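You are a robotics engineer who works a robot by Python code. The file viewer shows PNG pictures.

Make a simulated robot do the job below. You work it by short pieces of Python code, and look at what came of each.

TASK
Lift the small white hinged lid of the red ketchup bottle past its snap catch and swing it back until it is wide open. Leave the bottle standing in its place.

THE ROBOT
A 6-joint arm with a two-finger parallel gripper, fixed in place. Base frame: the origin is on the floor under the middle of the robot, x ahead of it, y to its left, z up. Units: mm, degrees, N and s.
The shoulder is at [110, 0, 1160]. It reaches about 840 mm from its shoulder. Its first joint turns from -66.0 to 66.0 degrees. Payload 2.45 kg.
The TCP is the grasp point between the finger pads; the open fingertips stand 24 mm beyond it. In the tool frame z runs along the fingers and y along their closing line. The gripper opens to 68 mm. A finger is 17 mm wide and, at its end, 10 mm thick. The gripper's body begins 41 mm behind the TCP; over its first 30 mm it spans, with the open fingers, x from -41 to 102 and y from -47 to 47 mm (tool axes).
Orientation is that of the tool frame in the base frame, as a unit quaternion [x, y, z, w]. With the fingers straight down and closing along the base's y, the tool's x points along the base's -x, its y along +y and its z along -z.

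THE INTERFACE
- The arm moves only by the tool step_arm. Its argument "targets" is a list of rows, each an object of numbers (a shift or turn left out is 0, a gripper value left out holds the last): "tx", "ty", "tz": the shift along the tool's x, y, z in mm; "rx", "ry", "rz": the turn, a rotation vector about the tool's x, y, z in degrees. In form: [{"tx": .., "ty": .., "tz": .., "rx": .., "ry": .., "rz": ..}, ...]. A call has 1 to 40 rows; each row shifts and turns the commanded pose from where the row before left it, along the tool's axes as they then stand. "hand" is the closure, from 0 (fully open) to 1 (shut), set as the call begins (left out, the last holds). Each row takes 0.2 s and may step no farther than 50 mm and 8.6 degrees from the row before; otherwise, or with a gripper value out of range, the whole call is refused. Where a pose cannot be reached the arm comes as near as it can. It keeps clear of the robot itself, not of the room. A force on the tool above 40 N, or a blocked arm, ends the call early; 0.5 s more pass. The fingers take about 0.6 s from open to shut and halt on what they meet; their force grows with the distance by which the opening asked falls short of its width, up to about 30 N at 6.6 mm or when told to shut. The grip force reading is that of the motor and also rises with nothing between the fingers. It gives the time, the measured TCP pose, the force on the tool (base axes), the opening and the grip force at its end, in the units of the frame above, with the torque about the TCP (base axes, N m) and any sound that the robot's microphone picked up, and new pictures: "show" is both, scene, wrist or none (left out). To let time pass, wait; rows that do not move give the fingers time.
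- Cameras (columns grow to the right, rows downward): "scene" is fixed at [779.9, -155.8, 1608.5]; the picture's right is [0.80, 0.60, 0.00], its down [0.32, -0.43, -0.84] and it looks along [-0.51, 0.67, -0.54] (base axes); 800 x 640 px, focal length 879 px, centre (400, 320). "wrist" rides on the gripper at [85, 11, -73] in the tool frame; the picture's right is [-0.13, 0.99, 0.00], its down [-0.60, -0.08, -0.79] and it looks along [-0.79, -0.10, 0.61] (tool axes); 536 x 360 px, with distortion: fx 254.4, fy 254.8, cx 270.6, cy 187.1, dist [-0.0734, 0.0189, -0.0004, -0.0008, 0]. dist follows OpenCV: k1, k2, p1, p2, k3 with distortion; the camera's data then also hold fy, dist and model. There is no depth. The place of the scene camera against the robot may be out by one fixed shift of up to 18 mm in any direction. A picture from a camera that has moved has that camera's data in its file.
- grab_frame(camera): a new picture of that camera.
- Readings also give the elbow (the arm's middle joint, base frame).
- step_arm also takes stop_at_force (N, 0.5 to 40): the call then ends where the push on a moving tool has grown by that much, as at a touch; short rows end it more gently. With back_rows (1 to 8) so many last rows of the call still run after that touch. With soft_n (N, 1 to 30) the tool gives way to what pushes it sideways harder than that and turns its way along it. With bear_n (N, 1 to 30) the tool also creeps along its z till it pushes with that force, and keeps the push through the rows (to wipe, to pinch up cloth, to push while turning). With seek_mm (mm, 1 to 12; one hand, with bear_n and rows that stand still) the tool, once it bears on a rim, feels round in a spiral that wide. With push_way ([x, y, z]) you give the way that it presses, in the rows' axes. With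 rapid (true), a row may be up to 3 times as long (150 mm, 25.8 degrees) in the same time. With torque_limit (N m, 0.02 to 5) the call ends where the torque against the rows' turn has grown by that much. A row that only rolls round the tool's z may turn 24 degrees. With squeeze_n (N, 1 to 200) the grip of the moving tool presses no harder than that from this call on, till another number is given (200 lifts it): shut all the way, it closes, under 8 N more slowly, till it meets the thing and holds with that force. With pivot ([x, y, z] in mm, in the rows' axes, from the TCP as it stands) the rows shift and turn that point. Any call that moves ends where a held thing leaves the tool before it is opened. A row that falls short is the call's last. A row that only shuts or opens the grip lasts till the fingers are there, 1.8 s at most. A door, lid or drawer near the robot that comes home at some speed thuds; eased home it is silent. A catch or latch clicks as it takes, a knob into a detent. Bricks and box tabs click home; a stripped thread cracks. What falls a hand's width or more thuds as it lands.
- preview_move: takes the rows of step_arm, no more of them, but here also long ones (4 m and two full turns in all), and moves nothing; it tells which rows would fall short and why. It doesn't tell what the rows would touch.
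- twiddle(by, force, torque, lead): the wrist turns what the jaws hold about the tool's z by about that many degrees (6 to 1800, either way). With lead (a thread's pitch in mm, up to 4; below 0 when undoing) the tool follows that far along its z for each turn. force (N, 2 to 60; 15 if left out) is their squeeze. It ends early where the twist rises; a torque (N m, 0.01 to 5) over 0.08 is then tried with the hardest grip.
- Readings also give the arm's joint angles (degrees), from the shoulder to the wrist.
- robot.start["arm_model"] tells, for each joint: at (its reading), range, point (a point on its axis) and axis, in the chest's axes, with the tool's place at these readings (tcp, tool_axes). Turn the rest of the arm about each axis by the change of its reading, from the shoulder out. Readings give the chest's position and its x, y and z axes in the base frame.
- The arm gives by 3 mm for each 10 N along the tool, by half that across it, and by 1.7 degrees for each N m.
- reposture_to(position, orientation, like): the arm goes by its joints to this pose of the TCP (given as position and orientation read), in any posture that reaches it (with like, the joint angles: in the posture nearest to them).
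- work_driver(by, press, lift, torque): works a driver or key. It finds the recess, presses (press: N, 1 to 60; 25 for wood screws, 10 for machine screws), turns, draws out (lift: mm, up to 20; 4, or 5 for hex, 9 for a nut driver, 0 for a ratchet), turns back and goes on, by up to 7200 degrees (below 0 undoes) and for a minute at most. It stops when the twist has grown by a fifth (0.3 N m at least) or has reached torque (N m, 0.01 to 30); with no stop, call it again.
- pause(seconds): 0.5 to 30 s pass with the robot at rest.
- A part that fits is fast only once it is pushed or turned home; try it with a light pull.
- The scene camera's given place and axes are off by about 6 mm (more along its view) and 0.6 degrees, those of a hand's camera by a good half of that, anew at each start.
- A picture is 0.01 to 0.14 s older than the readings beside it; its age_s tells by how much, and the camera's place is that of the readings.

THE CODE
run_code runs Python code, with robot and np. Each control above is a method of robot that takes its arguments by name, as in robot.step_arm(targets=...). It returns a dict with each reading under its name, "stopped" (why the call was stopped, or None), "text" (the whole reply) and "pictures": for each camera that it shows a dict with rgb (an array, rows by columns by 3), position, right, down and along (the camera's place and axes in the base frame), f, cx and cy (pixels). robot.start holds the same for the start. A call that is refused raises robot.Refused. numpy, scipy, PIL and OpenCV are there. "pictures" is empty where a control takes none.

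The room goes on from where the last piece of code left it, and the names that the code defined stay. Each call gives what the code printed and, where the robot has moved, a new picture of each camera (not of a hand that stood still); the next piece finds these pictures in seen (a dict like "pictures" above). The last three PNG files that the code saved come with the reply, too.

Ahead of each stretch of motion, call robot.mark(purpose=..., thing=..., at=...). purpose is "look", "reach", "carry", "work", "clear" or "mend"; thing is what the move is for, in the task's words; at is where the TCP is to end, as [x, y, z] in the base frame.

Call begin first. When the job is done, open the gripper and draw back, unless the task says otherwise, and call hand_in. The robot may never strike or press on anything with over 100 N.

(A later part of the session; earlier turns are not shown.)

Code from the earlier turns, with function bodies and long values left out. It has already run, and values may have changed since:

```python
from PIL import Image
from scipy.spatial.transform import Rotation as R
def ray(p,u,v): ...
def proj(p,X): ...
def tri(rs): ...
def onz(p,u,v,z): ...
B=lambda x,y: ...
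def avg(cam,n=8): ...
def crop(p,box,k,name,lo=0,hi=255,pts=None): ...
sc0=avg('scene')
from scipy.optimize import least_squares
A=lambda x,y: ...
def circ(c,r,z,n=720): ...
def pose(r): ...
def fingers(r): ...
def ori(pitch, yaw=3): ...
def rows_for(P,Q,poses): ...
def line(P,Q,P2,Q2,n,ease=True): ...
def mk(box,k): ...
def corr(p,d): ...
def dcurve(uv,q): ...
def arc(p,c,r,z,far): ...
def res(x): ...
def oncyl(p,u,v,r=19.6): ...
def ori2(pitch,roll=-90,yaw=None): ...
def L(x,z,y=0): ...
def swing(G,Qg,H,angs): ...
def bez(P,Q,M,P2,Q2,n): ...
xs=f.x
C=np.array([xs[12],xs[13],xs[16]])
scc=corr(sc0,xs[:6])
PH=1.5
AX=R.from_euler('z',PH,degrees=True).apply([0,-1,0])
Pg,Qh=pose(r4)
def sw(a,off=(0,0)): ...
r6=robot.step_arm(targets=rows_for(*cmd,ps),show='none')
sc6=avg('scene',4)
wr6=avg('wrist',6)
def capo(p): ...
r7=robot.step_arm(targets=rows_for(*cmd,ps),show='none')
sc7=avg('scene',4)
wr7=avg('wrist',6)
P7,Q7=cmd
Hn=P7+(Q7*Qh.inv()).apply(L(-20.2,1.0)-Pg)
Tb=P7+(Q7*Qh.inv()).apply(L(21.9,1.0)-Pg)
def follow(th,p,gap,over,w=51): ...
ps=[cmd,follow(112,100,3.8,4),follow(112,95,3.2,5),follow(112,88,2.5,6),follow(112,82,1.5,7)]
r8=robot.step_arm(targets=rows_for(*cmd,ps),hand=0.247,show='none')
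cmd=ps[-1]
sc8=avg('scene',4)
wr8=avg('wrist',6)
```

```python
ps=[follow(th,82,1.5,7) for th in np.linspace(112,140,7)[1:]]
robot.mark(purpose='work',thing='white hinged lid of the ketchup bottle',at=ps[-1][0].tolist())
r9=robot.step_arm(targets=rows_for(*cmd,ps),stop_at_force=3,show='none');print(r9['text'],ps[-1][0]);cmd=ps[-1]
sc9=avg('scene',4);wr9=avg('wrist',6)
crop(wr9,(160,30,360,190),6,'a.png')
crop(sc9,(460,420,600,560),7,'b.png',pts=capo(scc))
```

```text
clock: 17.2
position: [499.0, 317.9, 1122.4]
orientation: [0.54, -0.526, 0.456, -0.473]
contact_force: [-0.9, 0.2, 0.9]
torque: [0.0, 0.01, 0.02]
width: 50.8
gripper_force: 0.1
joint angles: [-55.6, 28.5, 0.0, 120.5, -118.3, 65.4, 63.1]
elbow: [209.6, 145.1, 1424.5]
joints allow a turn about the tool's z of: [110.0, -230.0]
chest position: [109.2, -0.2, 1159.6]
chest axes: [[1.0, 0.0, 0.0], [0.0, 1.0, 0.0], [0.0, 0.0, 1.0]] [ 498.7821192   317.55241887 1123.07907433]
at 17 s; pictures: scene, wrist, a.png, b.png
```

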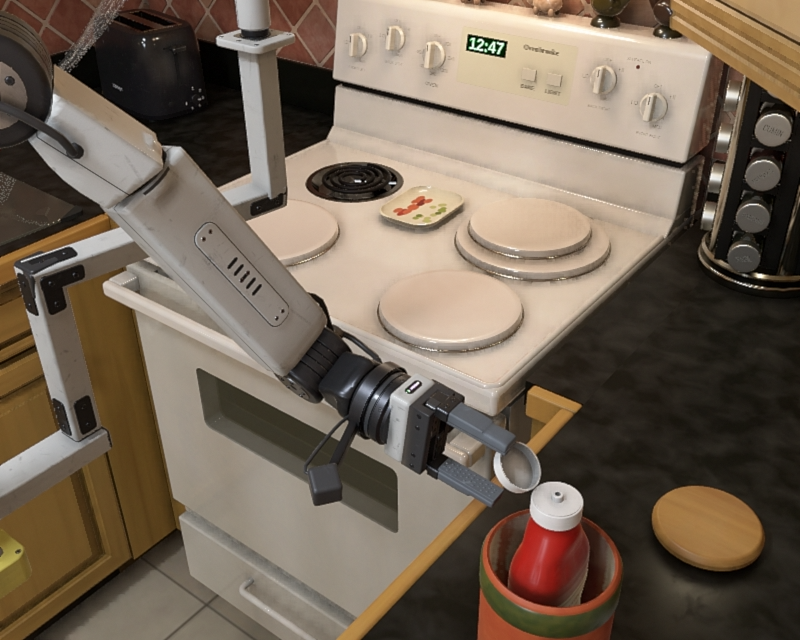

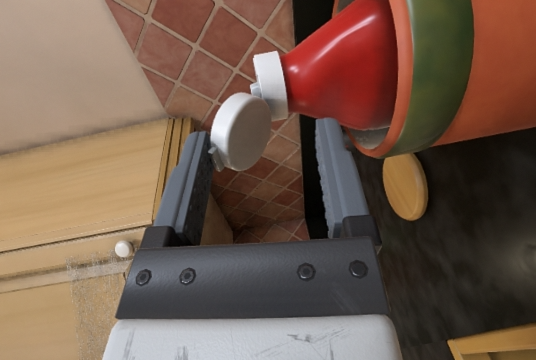

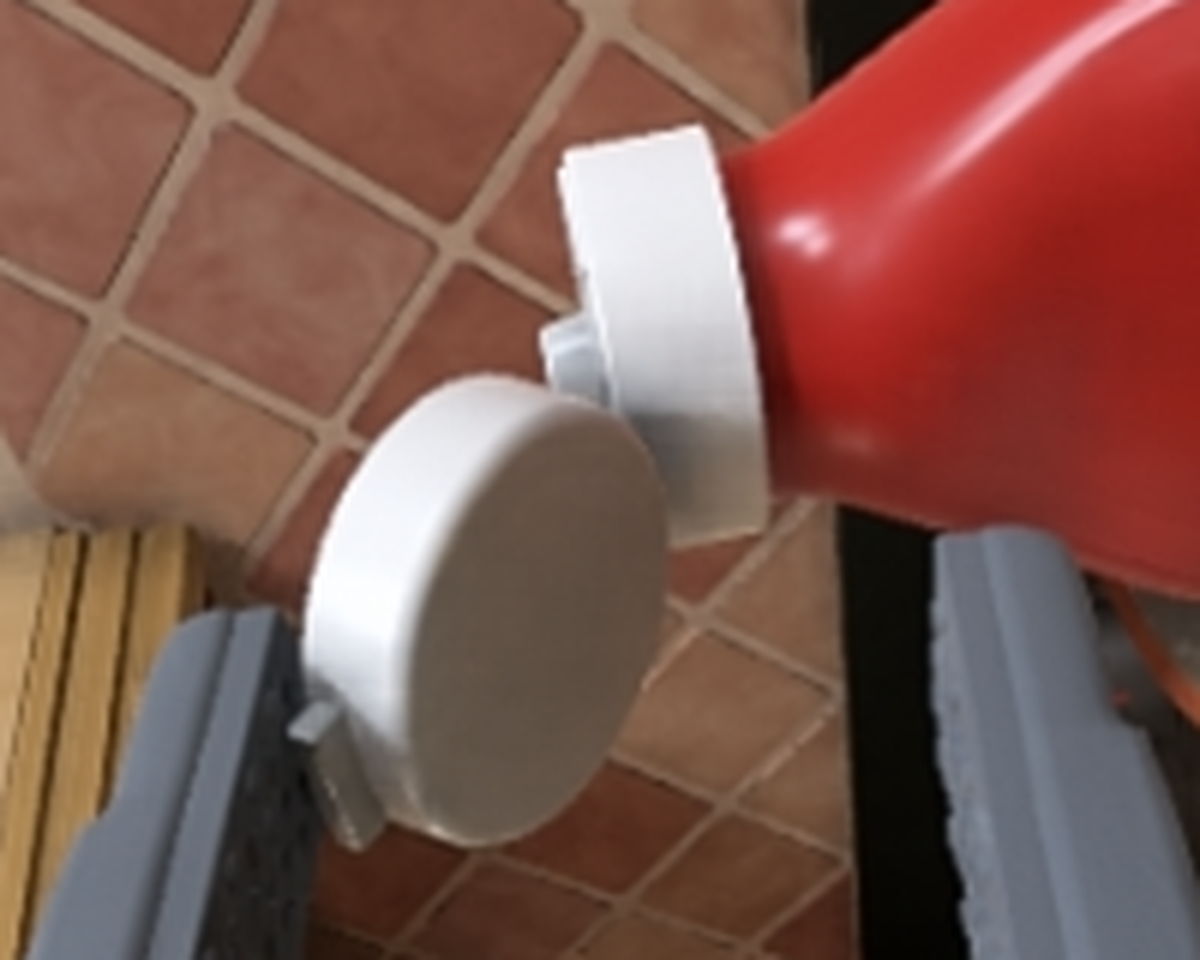

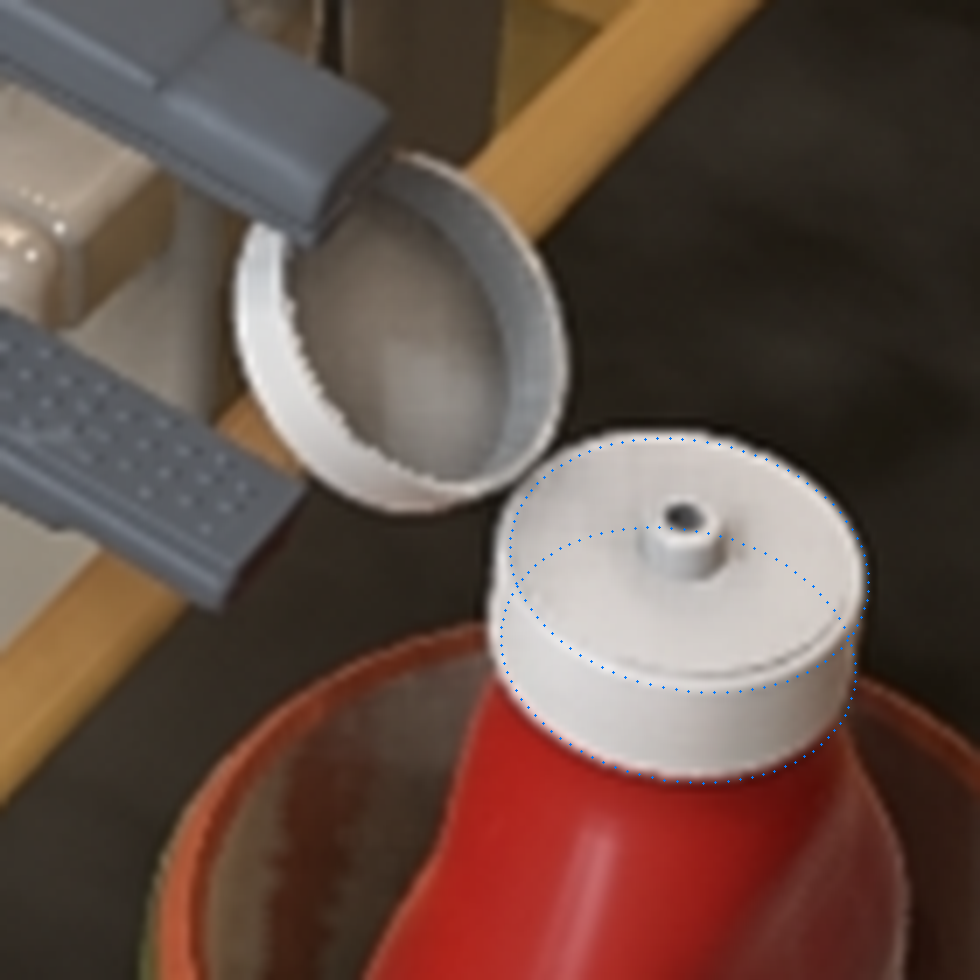

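```python
ps=[follow(th,82,1.5,7+1.5*(i+1)/7) for i,th in enumerate(np.linspace(140,172,8)[1:])]
robot.mark(purpose='work',thing='white hinged lid of the ketchup bottle',at=ps[-1][0].tolist())
r10=robot.step_arm(targets=rows_for(*cmd,ps),stop_at_force=2,show='none');print(r10['text'],ps[-1][0])
sc10=avg('scene',4);wr10=avg('wrist',6)
crop(wr10,(160,30,400,190),5,'a.png')
crop(sc10,(460,420,600,560),7,'b.png',pts=capo(scc))
```

```text
clock: 19.0
position: [488.3, 317.8, 1106.9]
orientation: [0.542, -0.527, 0.455, -0.471]
contact_force: [-2.7, -1.2, 1.1]
torque: [-0.11, 0.47, -0.09]
width: 50.8
gripper_force: 0.7
joint angles: [-56.9, 29.9, 0.0, 121.4, -117.8, 66.6, 64.8]
elbow: [211.2, 153.8, 1419.9]
joints allow a turn about the tool's z of: [100.0, -230.0]
chest position: [109.1, -0.2, 1159.6]
chest axes: [[1.0, 0.0, 0.0001], [0.0, 1.0, 0.0], [-0.0001, 0.0, 1.0]]
stopped in row 7: the force on the tool changed by as much as was asked; the commanded pose now lies on the row's line, as far along as the tool got [ 490.83127632  317.34816018 1101.6750377 ]
at 20 s; pictures: scene, wrist, a.png, b.png
```

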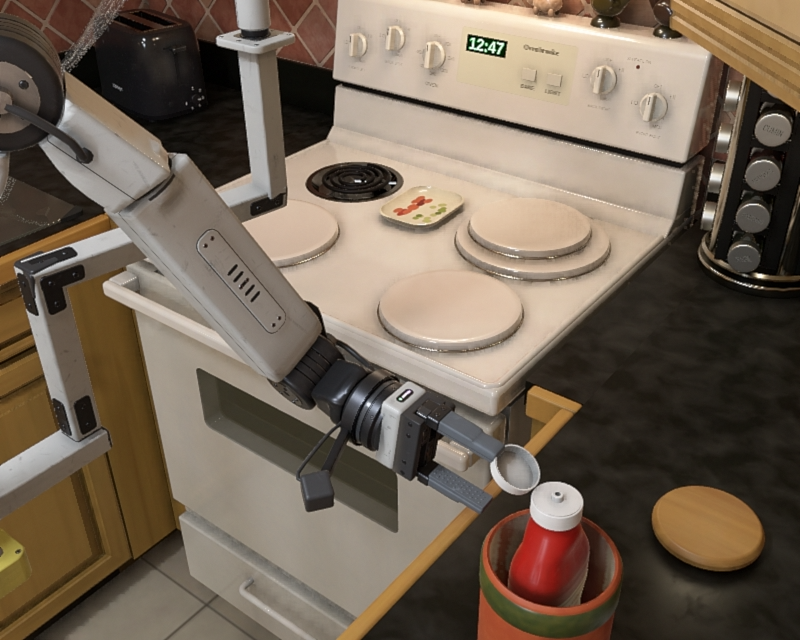

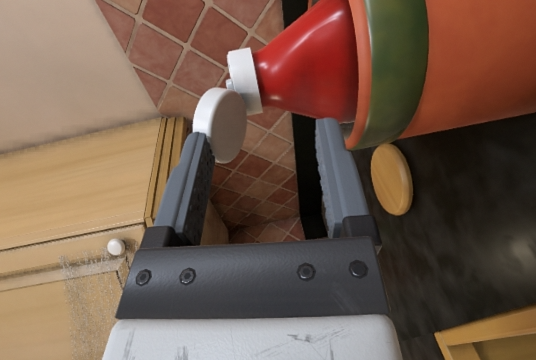

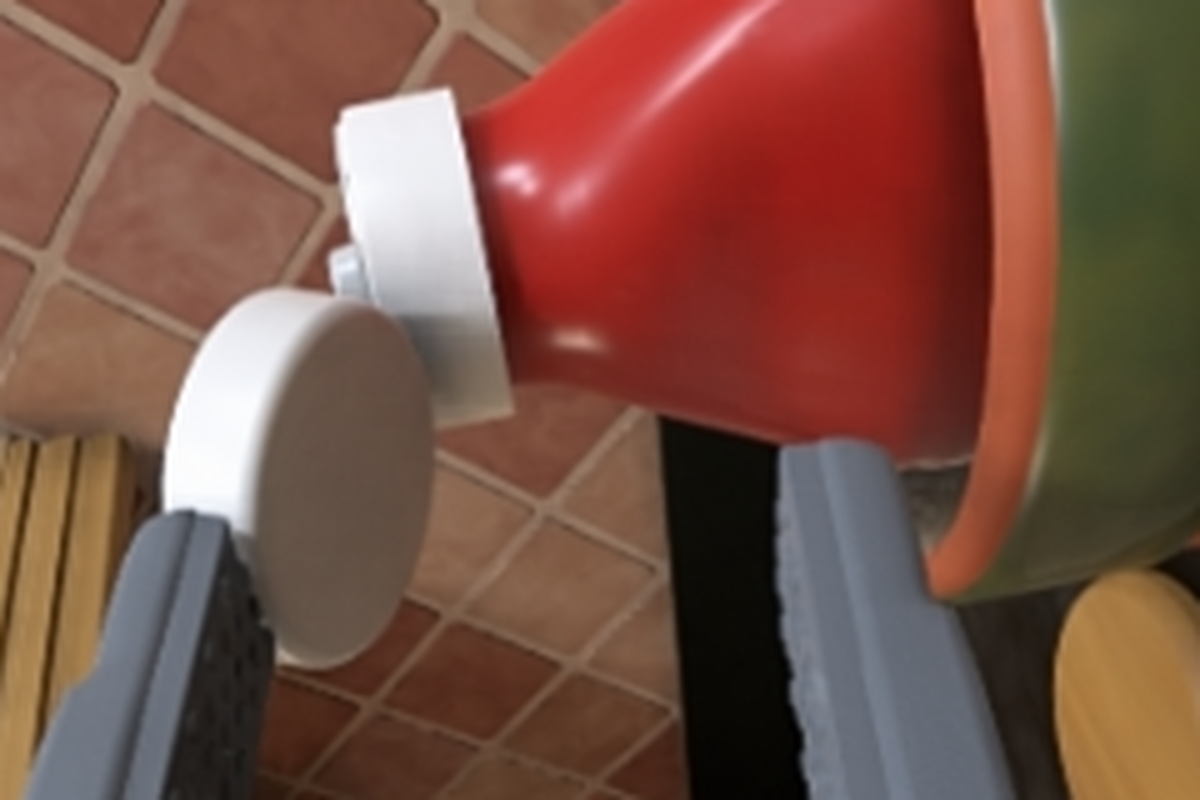

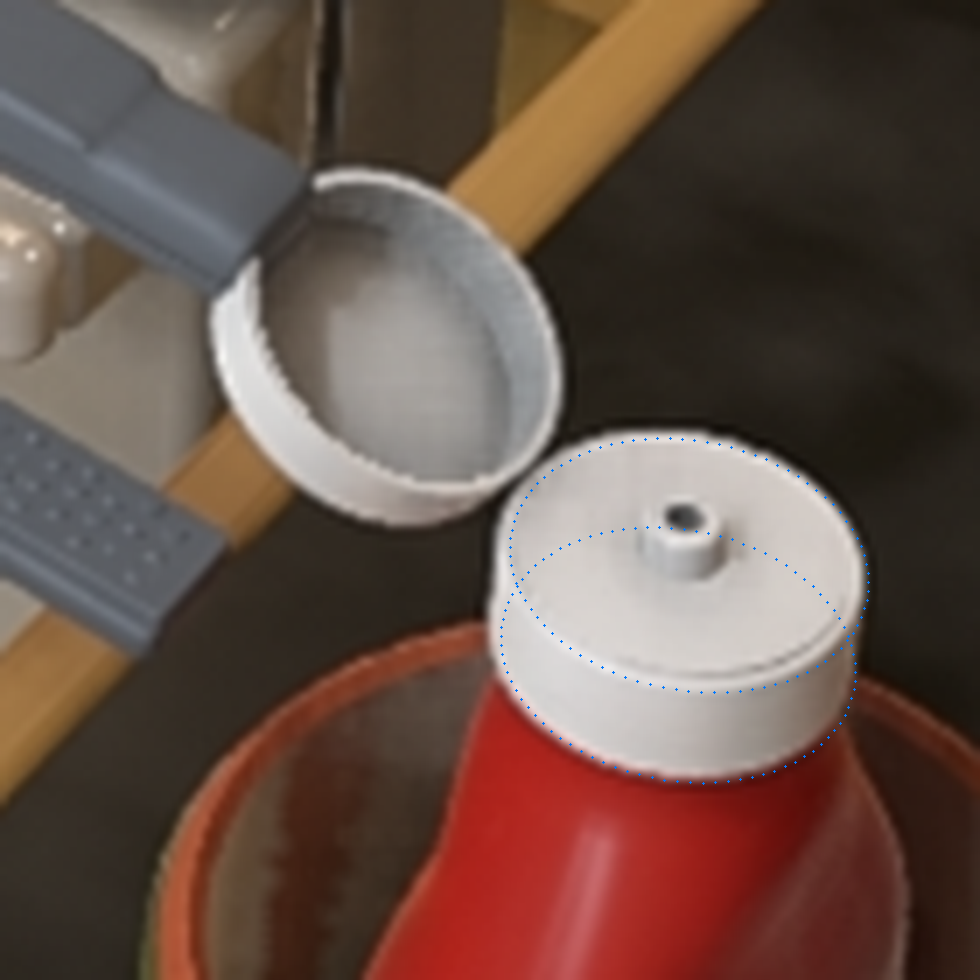

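```python
r=robot.pause(seconds=0.5);print(r['text'])
a10=mk((460,420),7)
def lidrim(th,h,r=19.3,z=0.3):
    t=np.linspace(0,2*np.pi,120);X=np.stack([r*np.cos(t),r*np.sin(t),z+0*t],1)
    hh=np.array([h[0],0,h[1]]);return C+R.from_euler('z',PH,degrees=True).apply(hh+R.from_euler('y',-th,degrees=True).apply(X-hh))
for name,pts in(('r9',[(410,152),(480,190),(540,265),(568,360),(545,450),(460,497),(370,465),(310,390),(285,300)]),('r10',[(360,168),(440,190),(520,262),(562,370),(535,460),(440,494),(340,455),(275,385),(248,300)])):
    fn=lambda x:[dcurve(proj(scc,lidrim(x[0],(-19.5,1))+[x[1],0,x[2]]),np.array(a10(q))) for q in pts]
    f=least_squares(fn,[145,0,0]);print(name,np.round(f.x,1),np.round(f.fun,1))
crop(wr10,(180,80,260,170),12,'a.png',0,200)
```

```text
clock: 22.7
position: [489.6, 316.6, 1108.5]
orientation: [0.543, -0.528, 0.454, -0.469]
contact_force: [-3.9, -0.8, 0.4]
mean force: [-3.74, 0.03, 0.46]
torque: [0.02, 0.57, 0.05]
width: 50.6
gripper_force: 0.0
joint angles: [-56.7, 29.7, 0.0, 121.4, -117.7, 66.0, 64.6]
elbow: [209.0, 151.3, 1421.7]
chest position: [109.1, -0.2, 1159.6]
chest axes: [[1.0, 0.0, 0.0001], [0.0, 1.0, 0.0], [-0.0001, 0.0, 1.0]]
r9 [139.4  -0.3   2.6] [-1.3 -0.7 -0.6 -0.6 -0.2 -0.5 -1.2 -1.  -0.5]
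r10 [150.2  -0.6   3.2] [-1.1 -1.  -0.6 -0.6 -0.7 -0.7 -0.8 -1.1 -0.8]
at 23 s; pictures: scene, wrist, a.png
```

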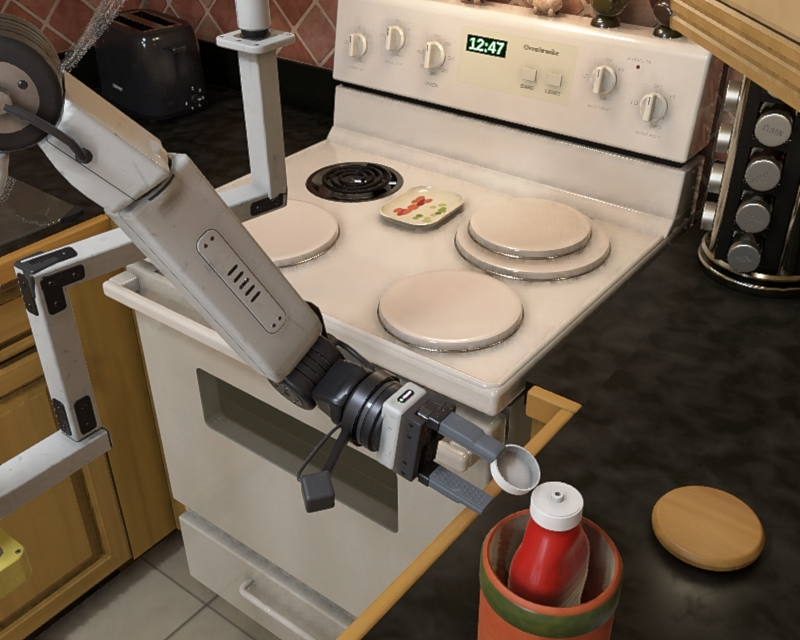

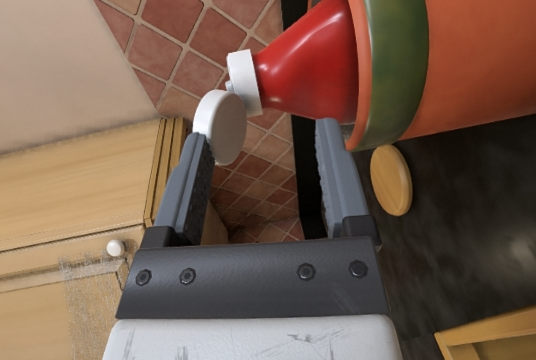

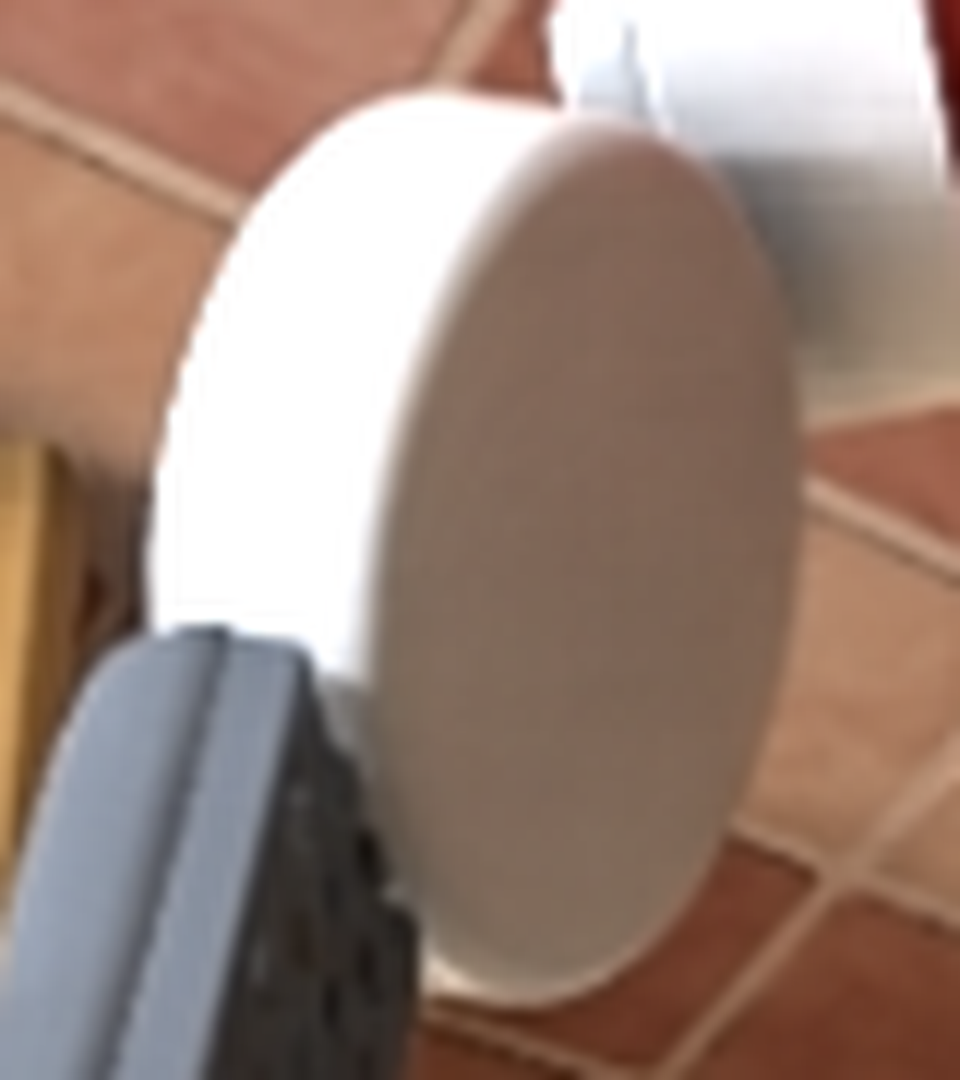

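```python
r11=r;wr11=avg('wrist',4);sc11=avg('scene',4)
w=corr(wr10,xs[6:12]);P,Q=pose(r10)
b=mk((180,80),12);b5=mk((160,30),5)
topP=[b(q) for q in[(620,125),(720,190),(790,340),(800,520),(750,750),(650,930),(520,1008),(430,965)]]
rimP=[b(q) for q in[(420,92),(320,135),(225,240),(165,420),(148,560)]]
colP=[b5(q) for q in[(455,110),(478,210),(500,320),(512,400)]]
def fn(x):
    d=np.array(x[1:4])
    return [dcurve(proj(w,lidrim(x[0],(-19.5,1),18.9,9.3)+d),np.array(q)) for q in topP]+[dcurve(proj(w,lidrim(x[0],(-19.5,1),19.4,.3)+d),np.array(q)) for q in rimP]
f=least_squares(fn,[150,0,0,0]);print(np.round(f.x,1),np.round(f.fun,1))
th=f.x[0];d=f.x[1:4]
def lp(x,z): hh=np.array([-19.5,0,1]);return C+d+R.from_euler('z',PH,degrees=True).apply(hh+R.from_euler('y',-th,degrees=True).apply(np.array([x,0,z])-hh))
for n,q in dict(tab_under=(23,1),tab_top=(23,4),rim=(19.5,0),top=(19.5,10)).items(): print(n,np.round(Q.inv().apply(lp(*q)-P),1))
rim=[b5(q) for q in[(975,10),(992,200),(990,350),(972,480),(940,560)]]
rs=[(460+x/5-.5,450+y/5-.5) for x,y in[(140,520),(200,385),(300,330),(700,400),(778,570),(720,715),(500,786),(300,728),(180,630)]]
g=least_squares(lambda x:[dcurve(proj(w,circ(x,x[2],x[3],120)),np.array(q)) for q in rim]+[dcurve(proj(scc,circ(x,x[2]-2.5,x[3],120)),np.array(q)) for q in rs],[569,319,53,1050]);print(np.round(g.x,1),np.round(g.fun,1))
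print('lower finger outer tip',P+Q.apply([0,35.4,23.5]),P+Q.apply([0,38.4,5]))
crop(sc11,(440,420,640,640),5,'a.png');crop(sc0,(440,420,640,640),5,'b.png')
```

```text
[149.2  -6.2   2.   -2.9] [ 0.2 -0.1  0.4  0.  -0.6 -0.6  0.6  0.6  0.3 -0.1  0.2 -0.5 -0.6]
tab_under [ -1.6 -33.3  13.9]
tab_top [ -1.6 -30.5  12.8]
rim [ -1.6 -32.9  17.5]
top [ -1.6 -23.7  13.7]
[ 568.3  322.1   53.6 1053.2] [-0.2 -0.2 -0.   0.2  0.2  1.1 -0.3 -1.6  1.2 -0.6  0.3 -0.2 -1.   0.7]
lower finger outer tip [ 506.50024191  318.4849605  1068.51130344] [ 487.77039293  317.90812158 1068.17962002]
at 26 s; pictures: a.png, b.png
```

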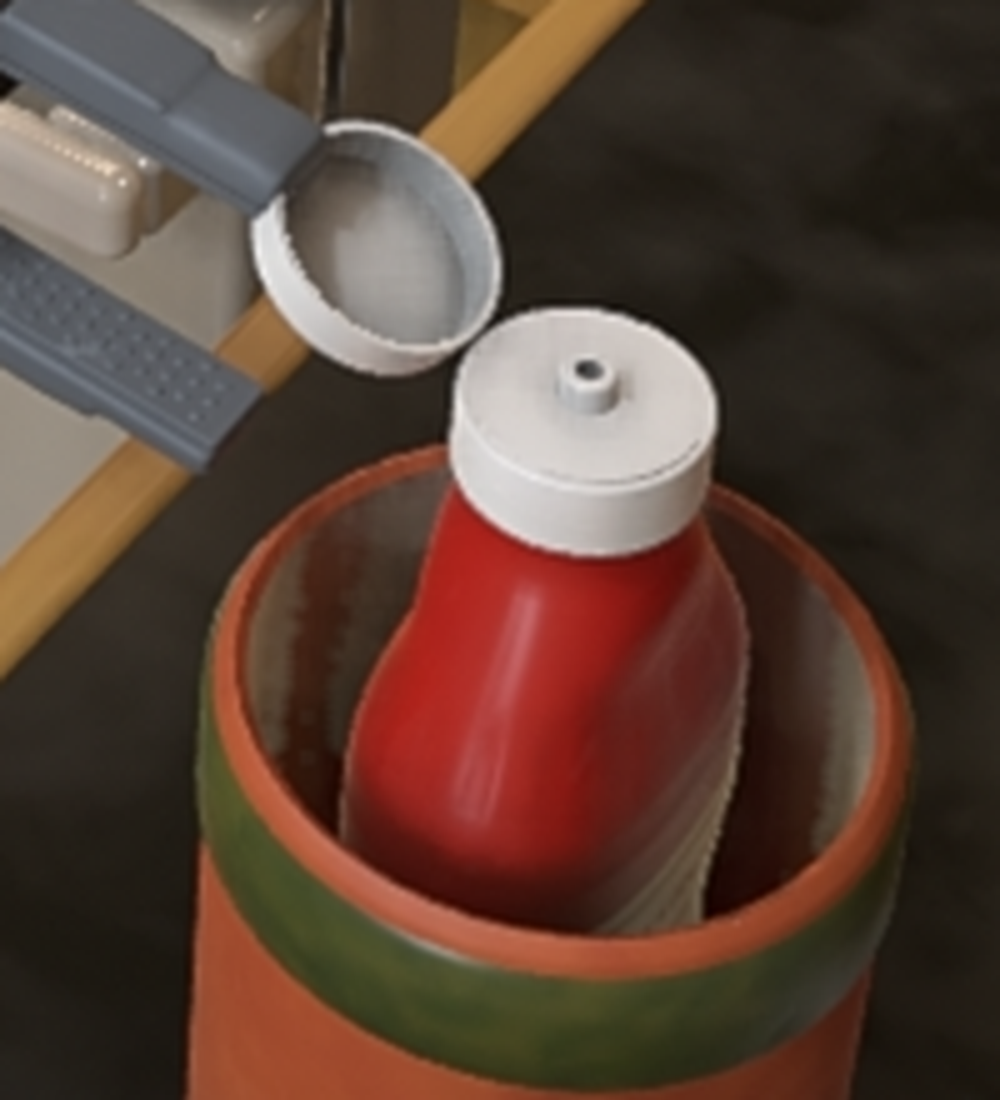

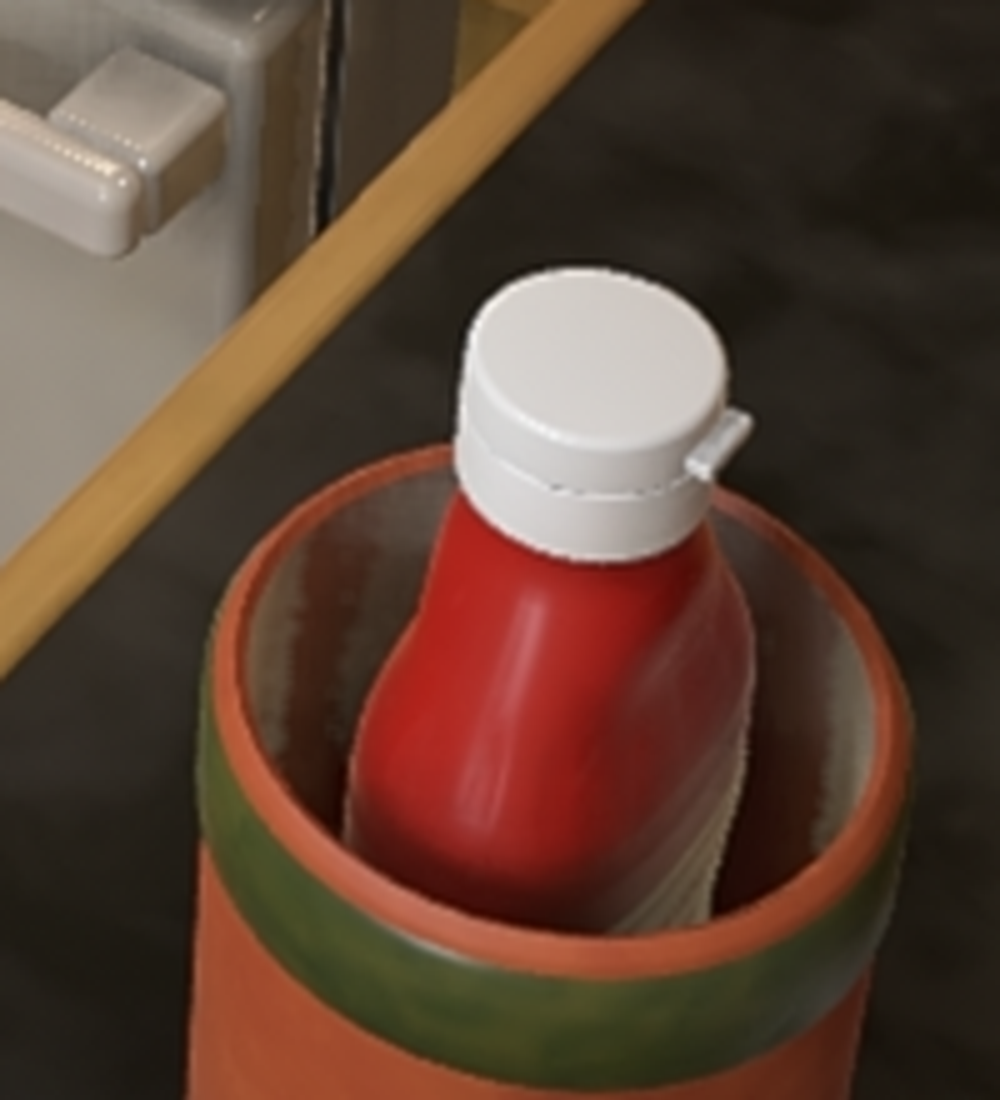

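```python
def tabpts(th,d):
    hh=np.array([-19.5,0,1]);X=np.array([[x,y,z] for z in(1,4) for x,y in [(23,t) for t in np.linspace(-6.7,6.7,10)]+[(t,s_*6.7) for t in np.linspace(18.5,23,5) for s_ in(-1,1)]])
    return C+d+R.from_euler('z',PH,degrees=True).apply(hh+R.from_euler('y',-th,degrees=True).apply(X-hh))
ims=[]
for rr,p,t_ in((r9,sc9,139.4),(r10,sc10,150)):
    dd=np.array([-.5,0,2.9])
    crop(p,(475,425,550,500),9,'t.png',0,220,np.vstack([proj(scc,fingers(rr)),proj(scc,tabpts(t_,dd)),proj(scc,lidrim(t_,(-19.5,1))+dd)]));ims.append(np.array(Image.open('t.png')))
Image.fromarray(np.hstack(ims)).save('t.png')
crop(wr10,(180,80,260,180),11,'a.png',0,200,np.vstack([proj(w,fingers(r10)),proj(w,tabpts(th,d)),proj(w,lidrim(th,(-19.5,1))+d)]))
crop(sc11,(475,425,550,500),13,'b.png',0,220)
```

```text
at 26 s; pictures: t.png, a.png, b.png
```

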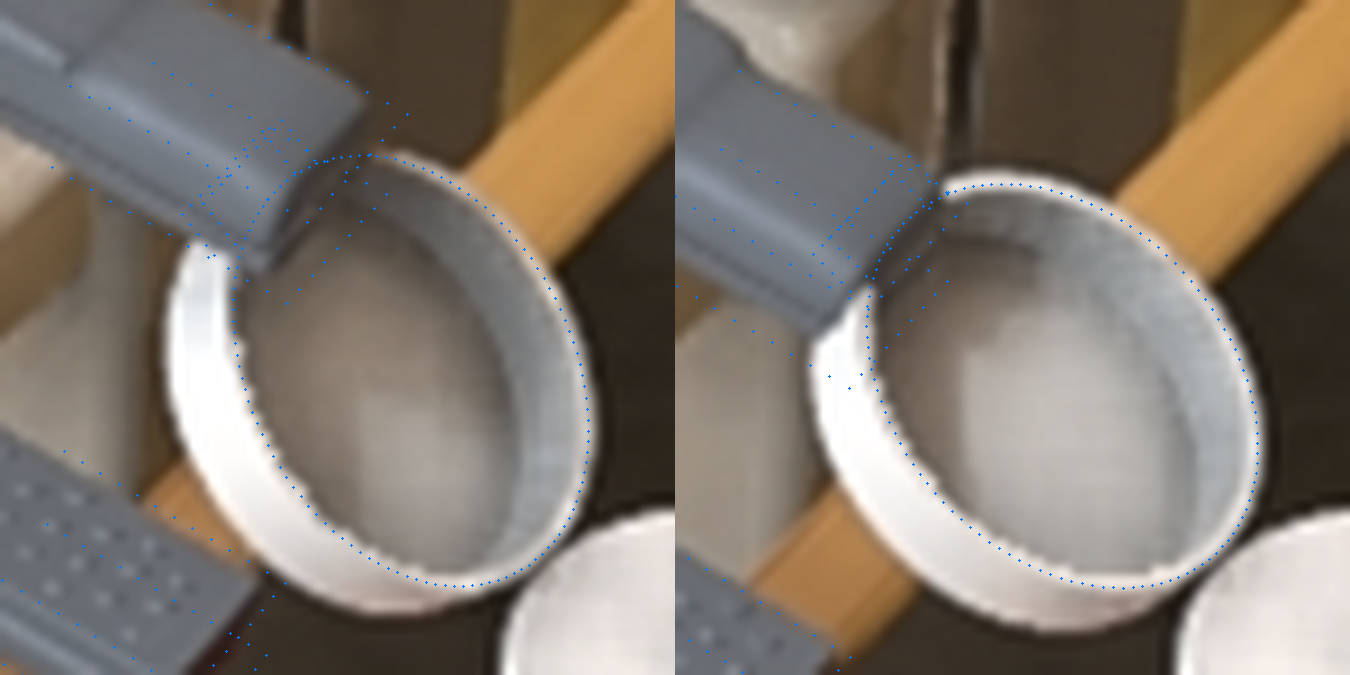

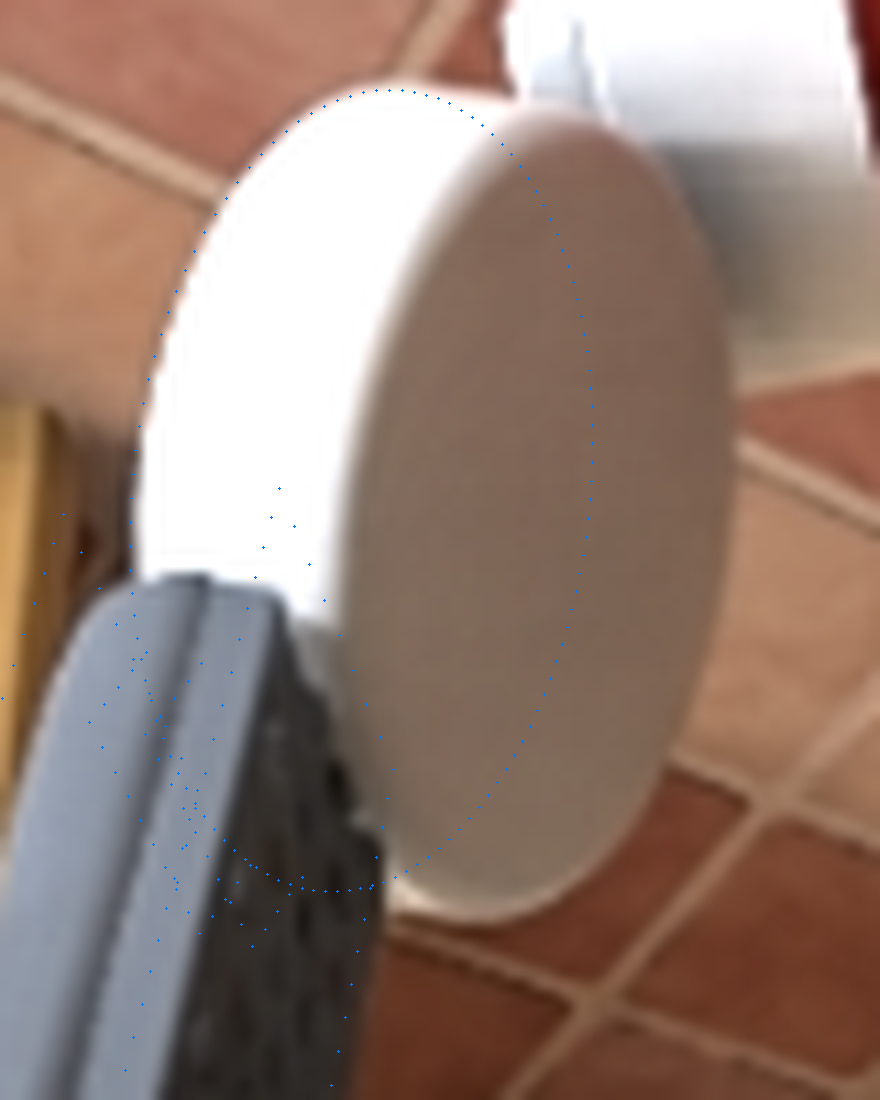

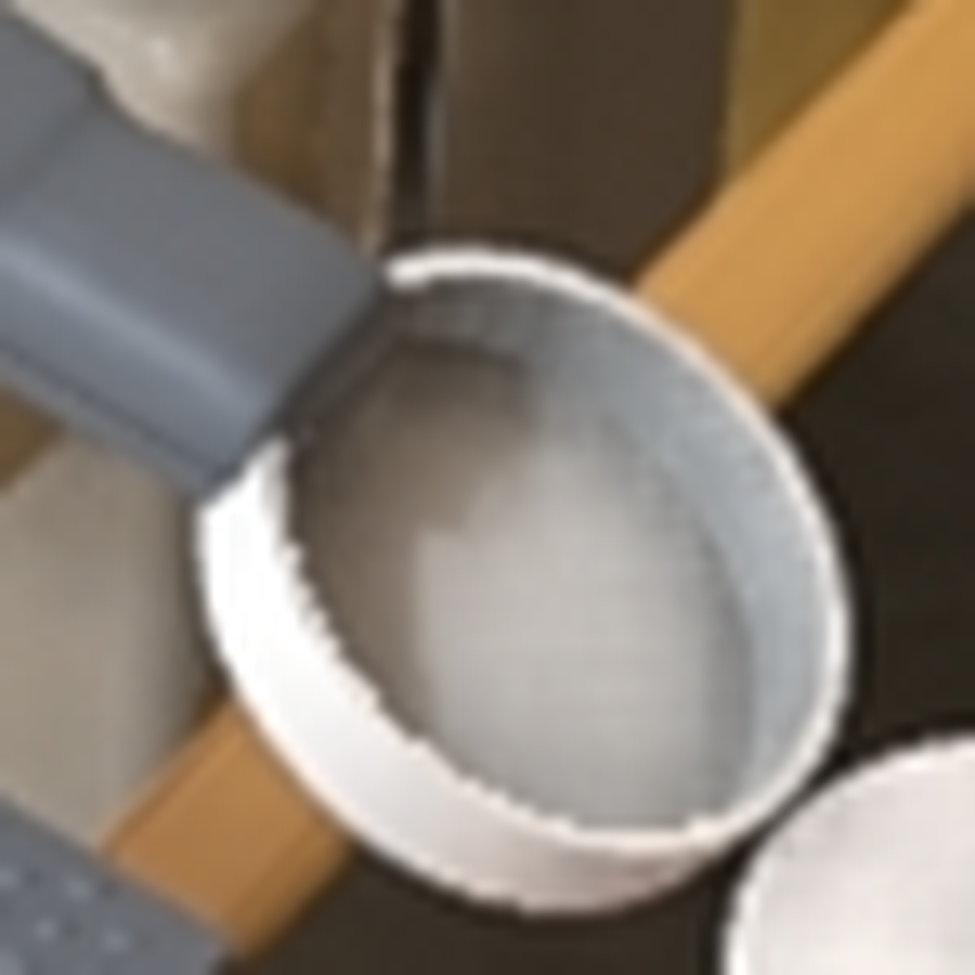

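```python
P,Q=pose(r11)
robot.mark(purpose='clear',thing='white hinged lid of the ketchup bottle',at=(P+Q.apply([0,0,-14])).tolist())
r12=robot.step_arm(targets=[dict(tz=-3.5)]*4,stop_at_force=8,show='none');print(r12['text'])
sc12=avg('scene',3);wr12=avg('wrist',3)
crop(wr12,(160,20,400,180),5,'a.png')
crop(sc12,(460,420,600,560),7,'b.png',pts=capo(scc))
```

```text
clock: 27.0
position: [478.4, 317.3, 1110.1]
orientation: [0.541, -0.525, 0.456, -0.473]
contact_force: [-0.4, 0.0, -0.3]
torque: [0.02, 0.01, -0.02]
width: 50.9
gripper_force: 0.0
joint angles: [-58.3, 29.2, 0.0, 122.7, -116.9, 67.9, 65.3]
elbow: [203.5, 151.3, 1422.6]
joints allow a turn about the tool's z of: [100.0, -230.0]
chest position: [109.2, -0.2, 1159.6]
chest axes: [[1.0, 0.0, 0.0], [0.0, 1.0, 0.0], [0.0, 0.0, 1.0]]
at 27 s; pictures: scene, wrist, a.png, b.png
```

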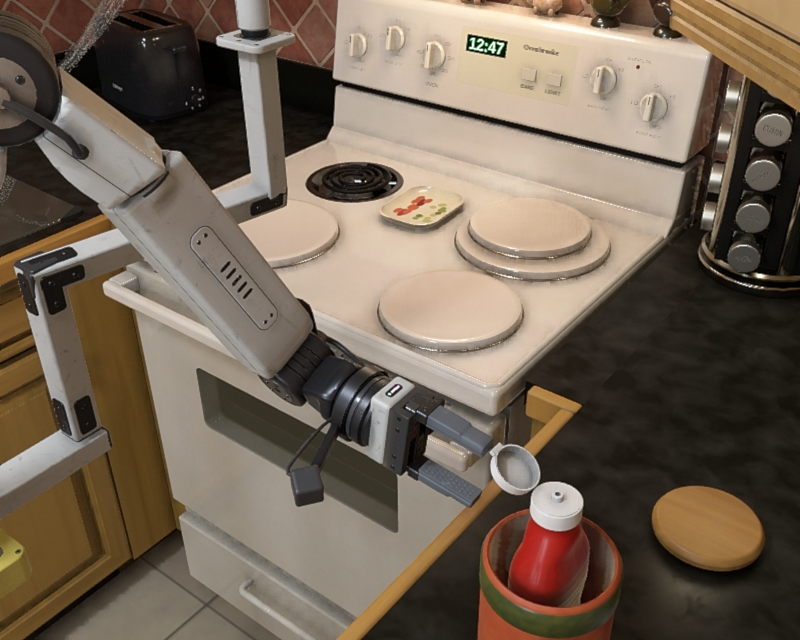

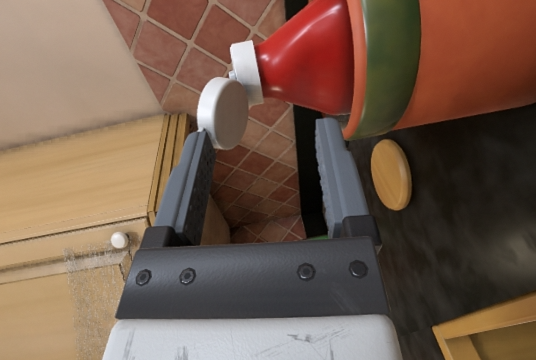

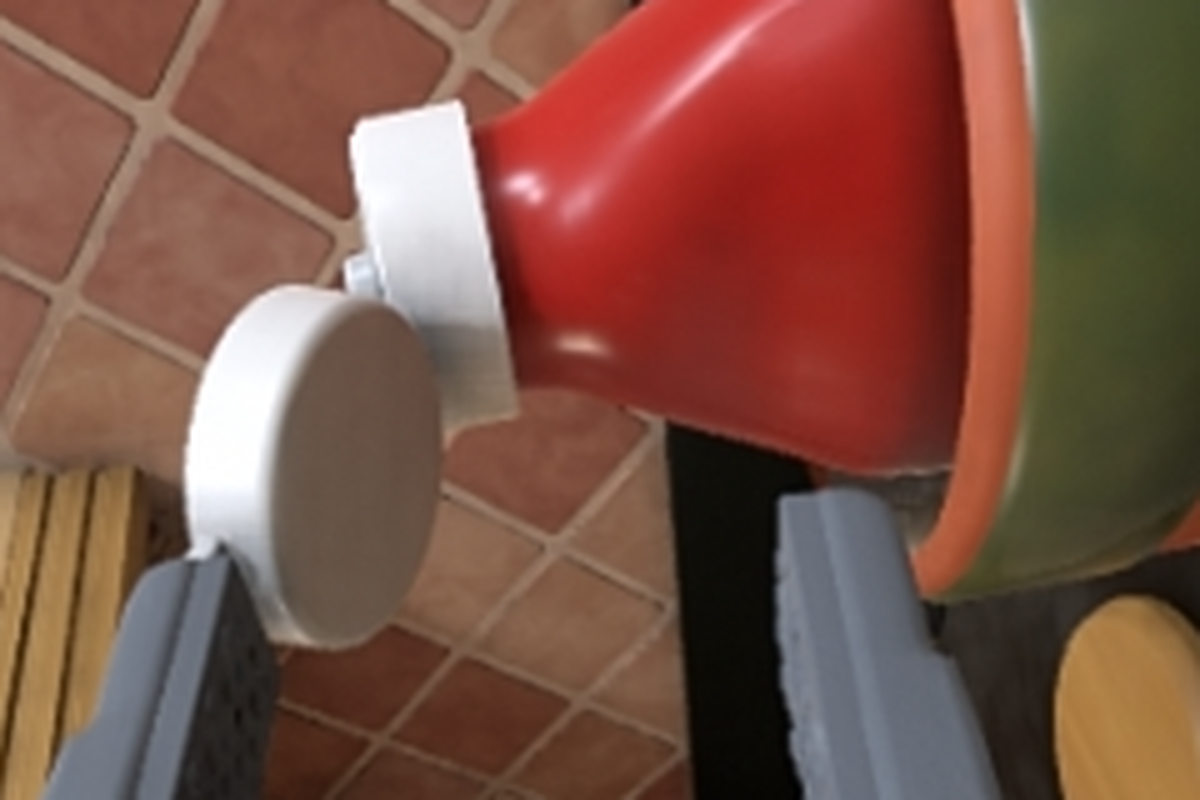

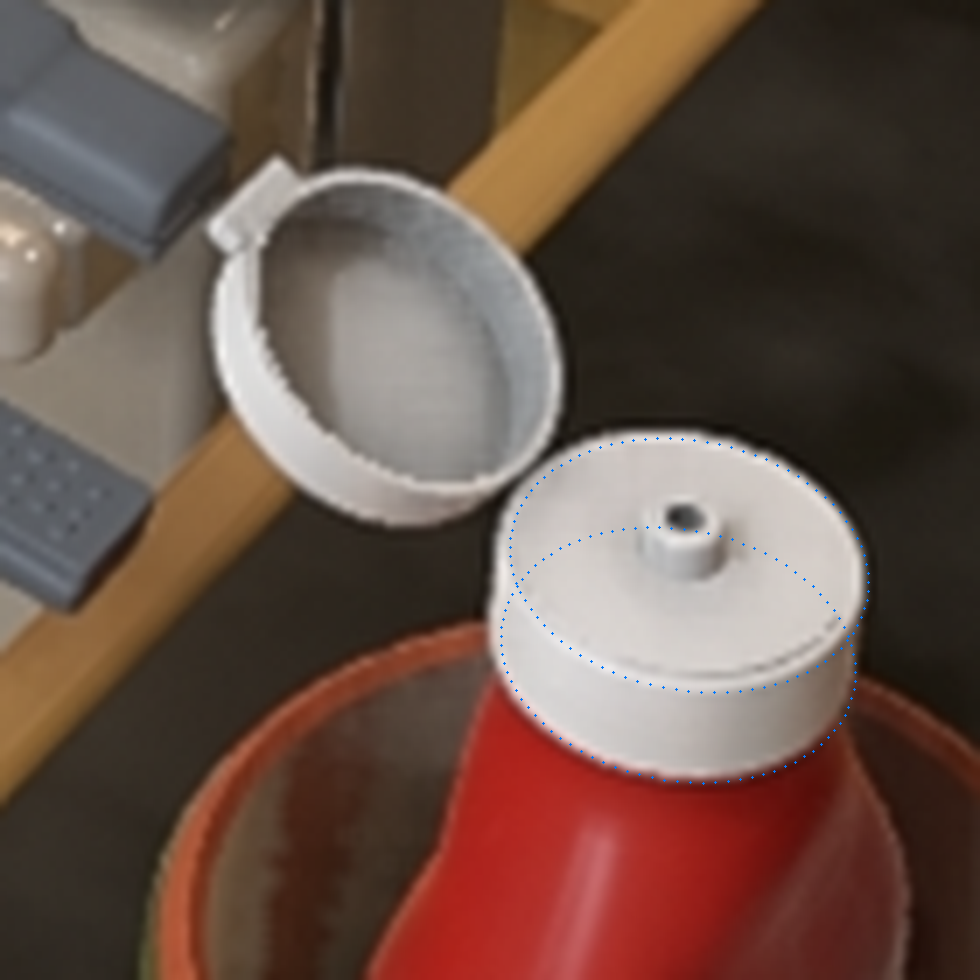

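```python
P,Q=pose(r12)
E=np.array([410,300,1190.]);QE=ori2(55,-90)
path=bez(P,Q,P+[-45,-6,15],E,QE,7)
print([round(fingers(dict(position=p,orientation=q.as_quat(),width=68))[:,0].max()) for p,q in [(P,Q)]+path])
rows=rows_for(P,Q,path);pv=robot.preview_move(targets=rows)['text'];print(pv)
if 'every row' in pv:
    robot.mark(purpose='clear',thing='ketchup bottle',at=E.tolist())
    r13=robot.step_arm(targets=rows,hand=0,show='none');print(r13['text'])
    sc13=avg('scene',3);crop(sc13,(440,420,640,640),5,'a.png',pts=np.vstack([capo(scc),proj(scc,lidrim(150,(-19.5,1))+[-.6,0,3.2])]))
```

```text
[508, 501, 492, 482, 473, 465, 459, 455]
every row is in reach
clock: 28.9
position: [407.1, 298.7, 1188.5]
orientation: [0.634, -0.62, 0.323, -0.331]
contact_force: [-0.1, 0.5, 0.2]
torque: [0.0, -0.04, 0.0]
width: 67.8
gripper_force: 0.1
joint angles: [-62.8, 2.6, 0.0, 124.6, -73.0, 48.9, 21.6]
elbow: [129.7, 36.6, 1475.4]
joints allow a turn about the tool's z of: [150.0, -190.0]
chest position: [109.2, -0.2, 1159.6]
chest axes: [[1.0, 0.0, 0.0], [0.0, 1.0, 0.0], [0.0, 0.0, 1.0]]
at 29 s; pictures: scene, wrist, a.png
```

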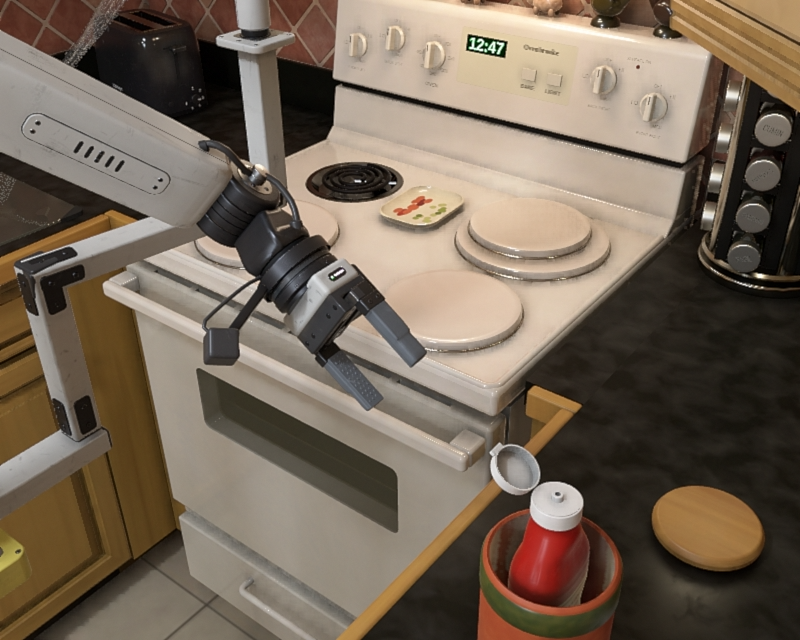

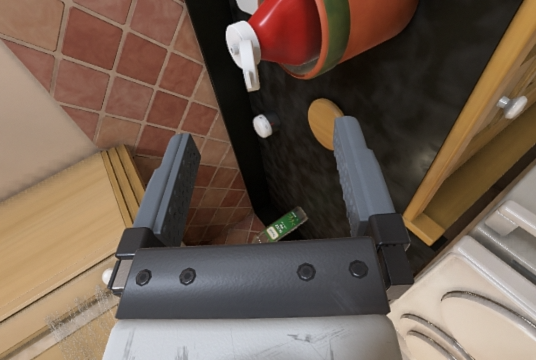

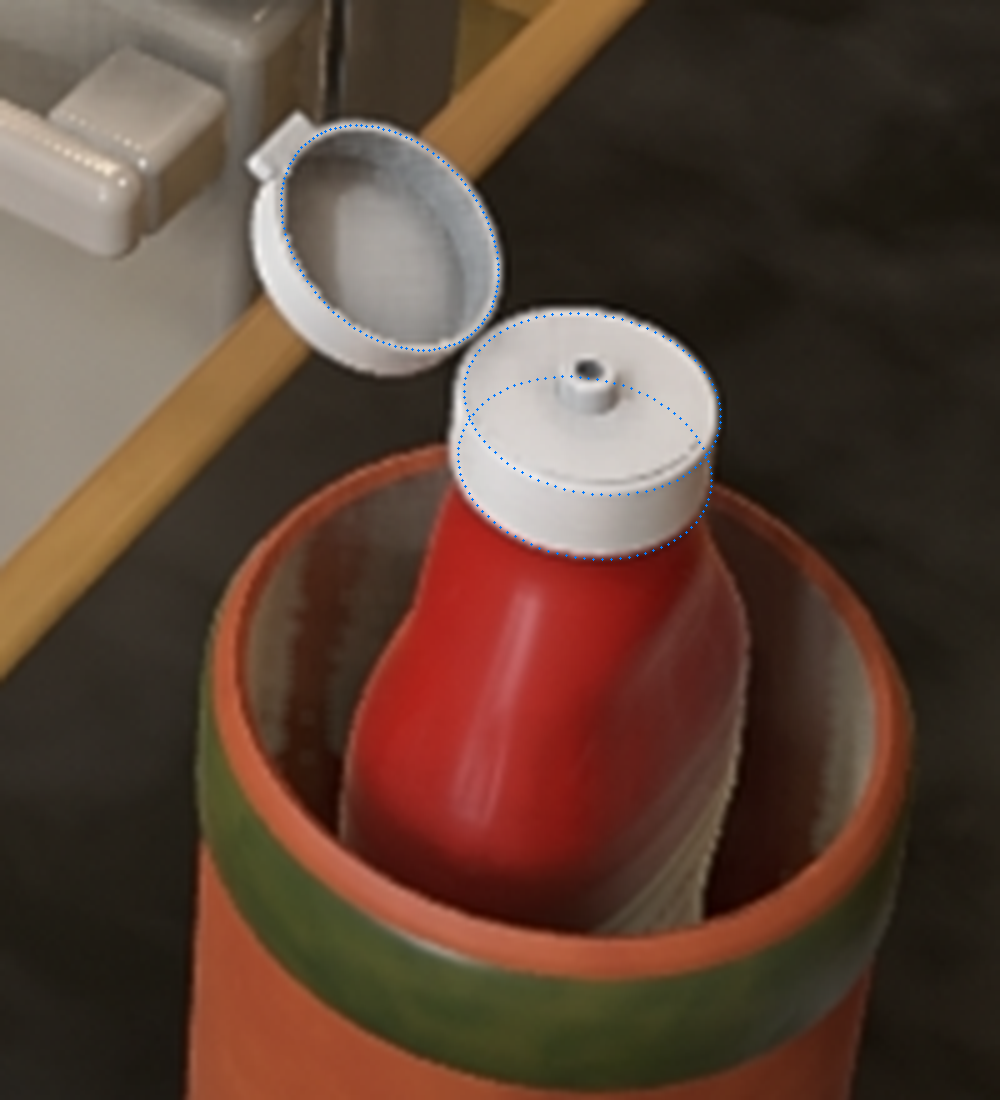

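Request:
hand_in()

```text
Handed in.
```

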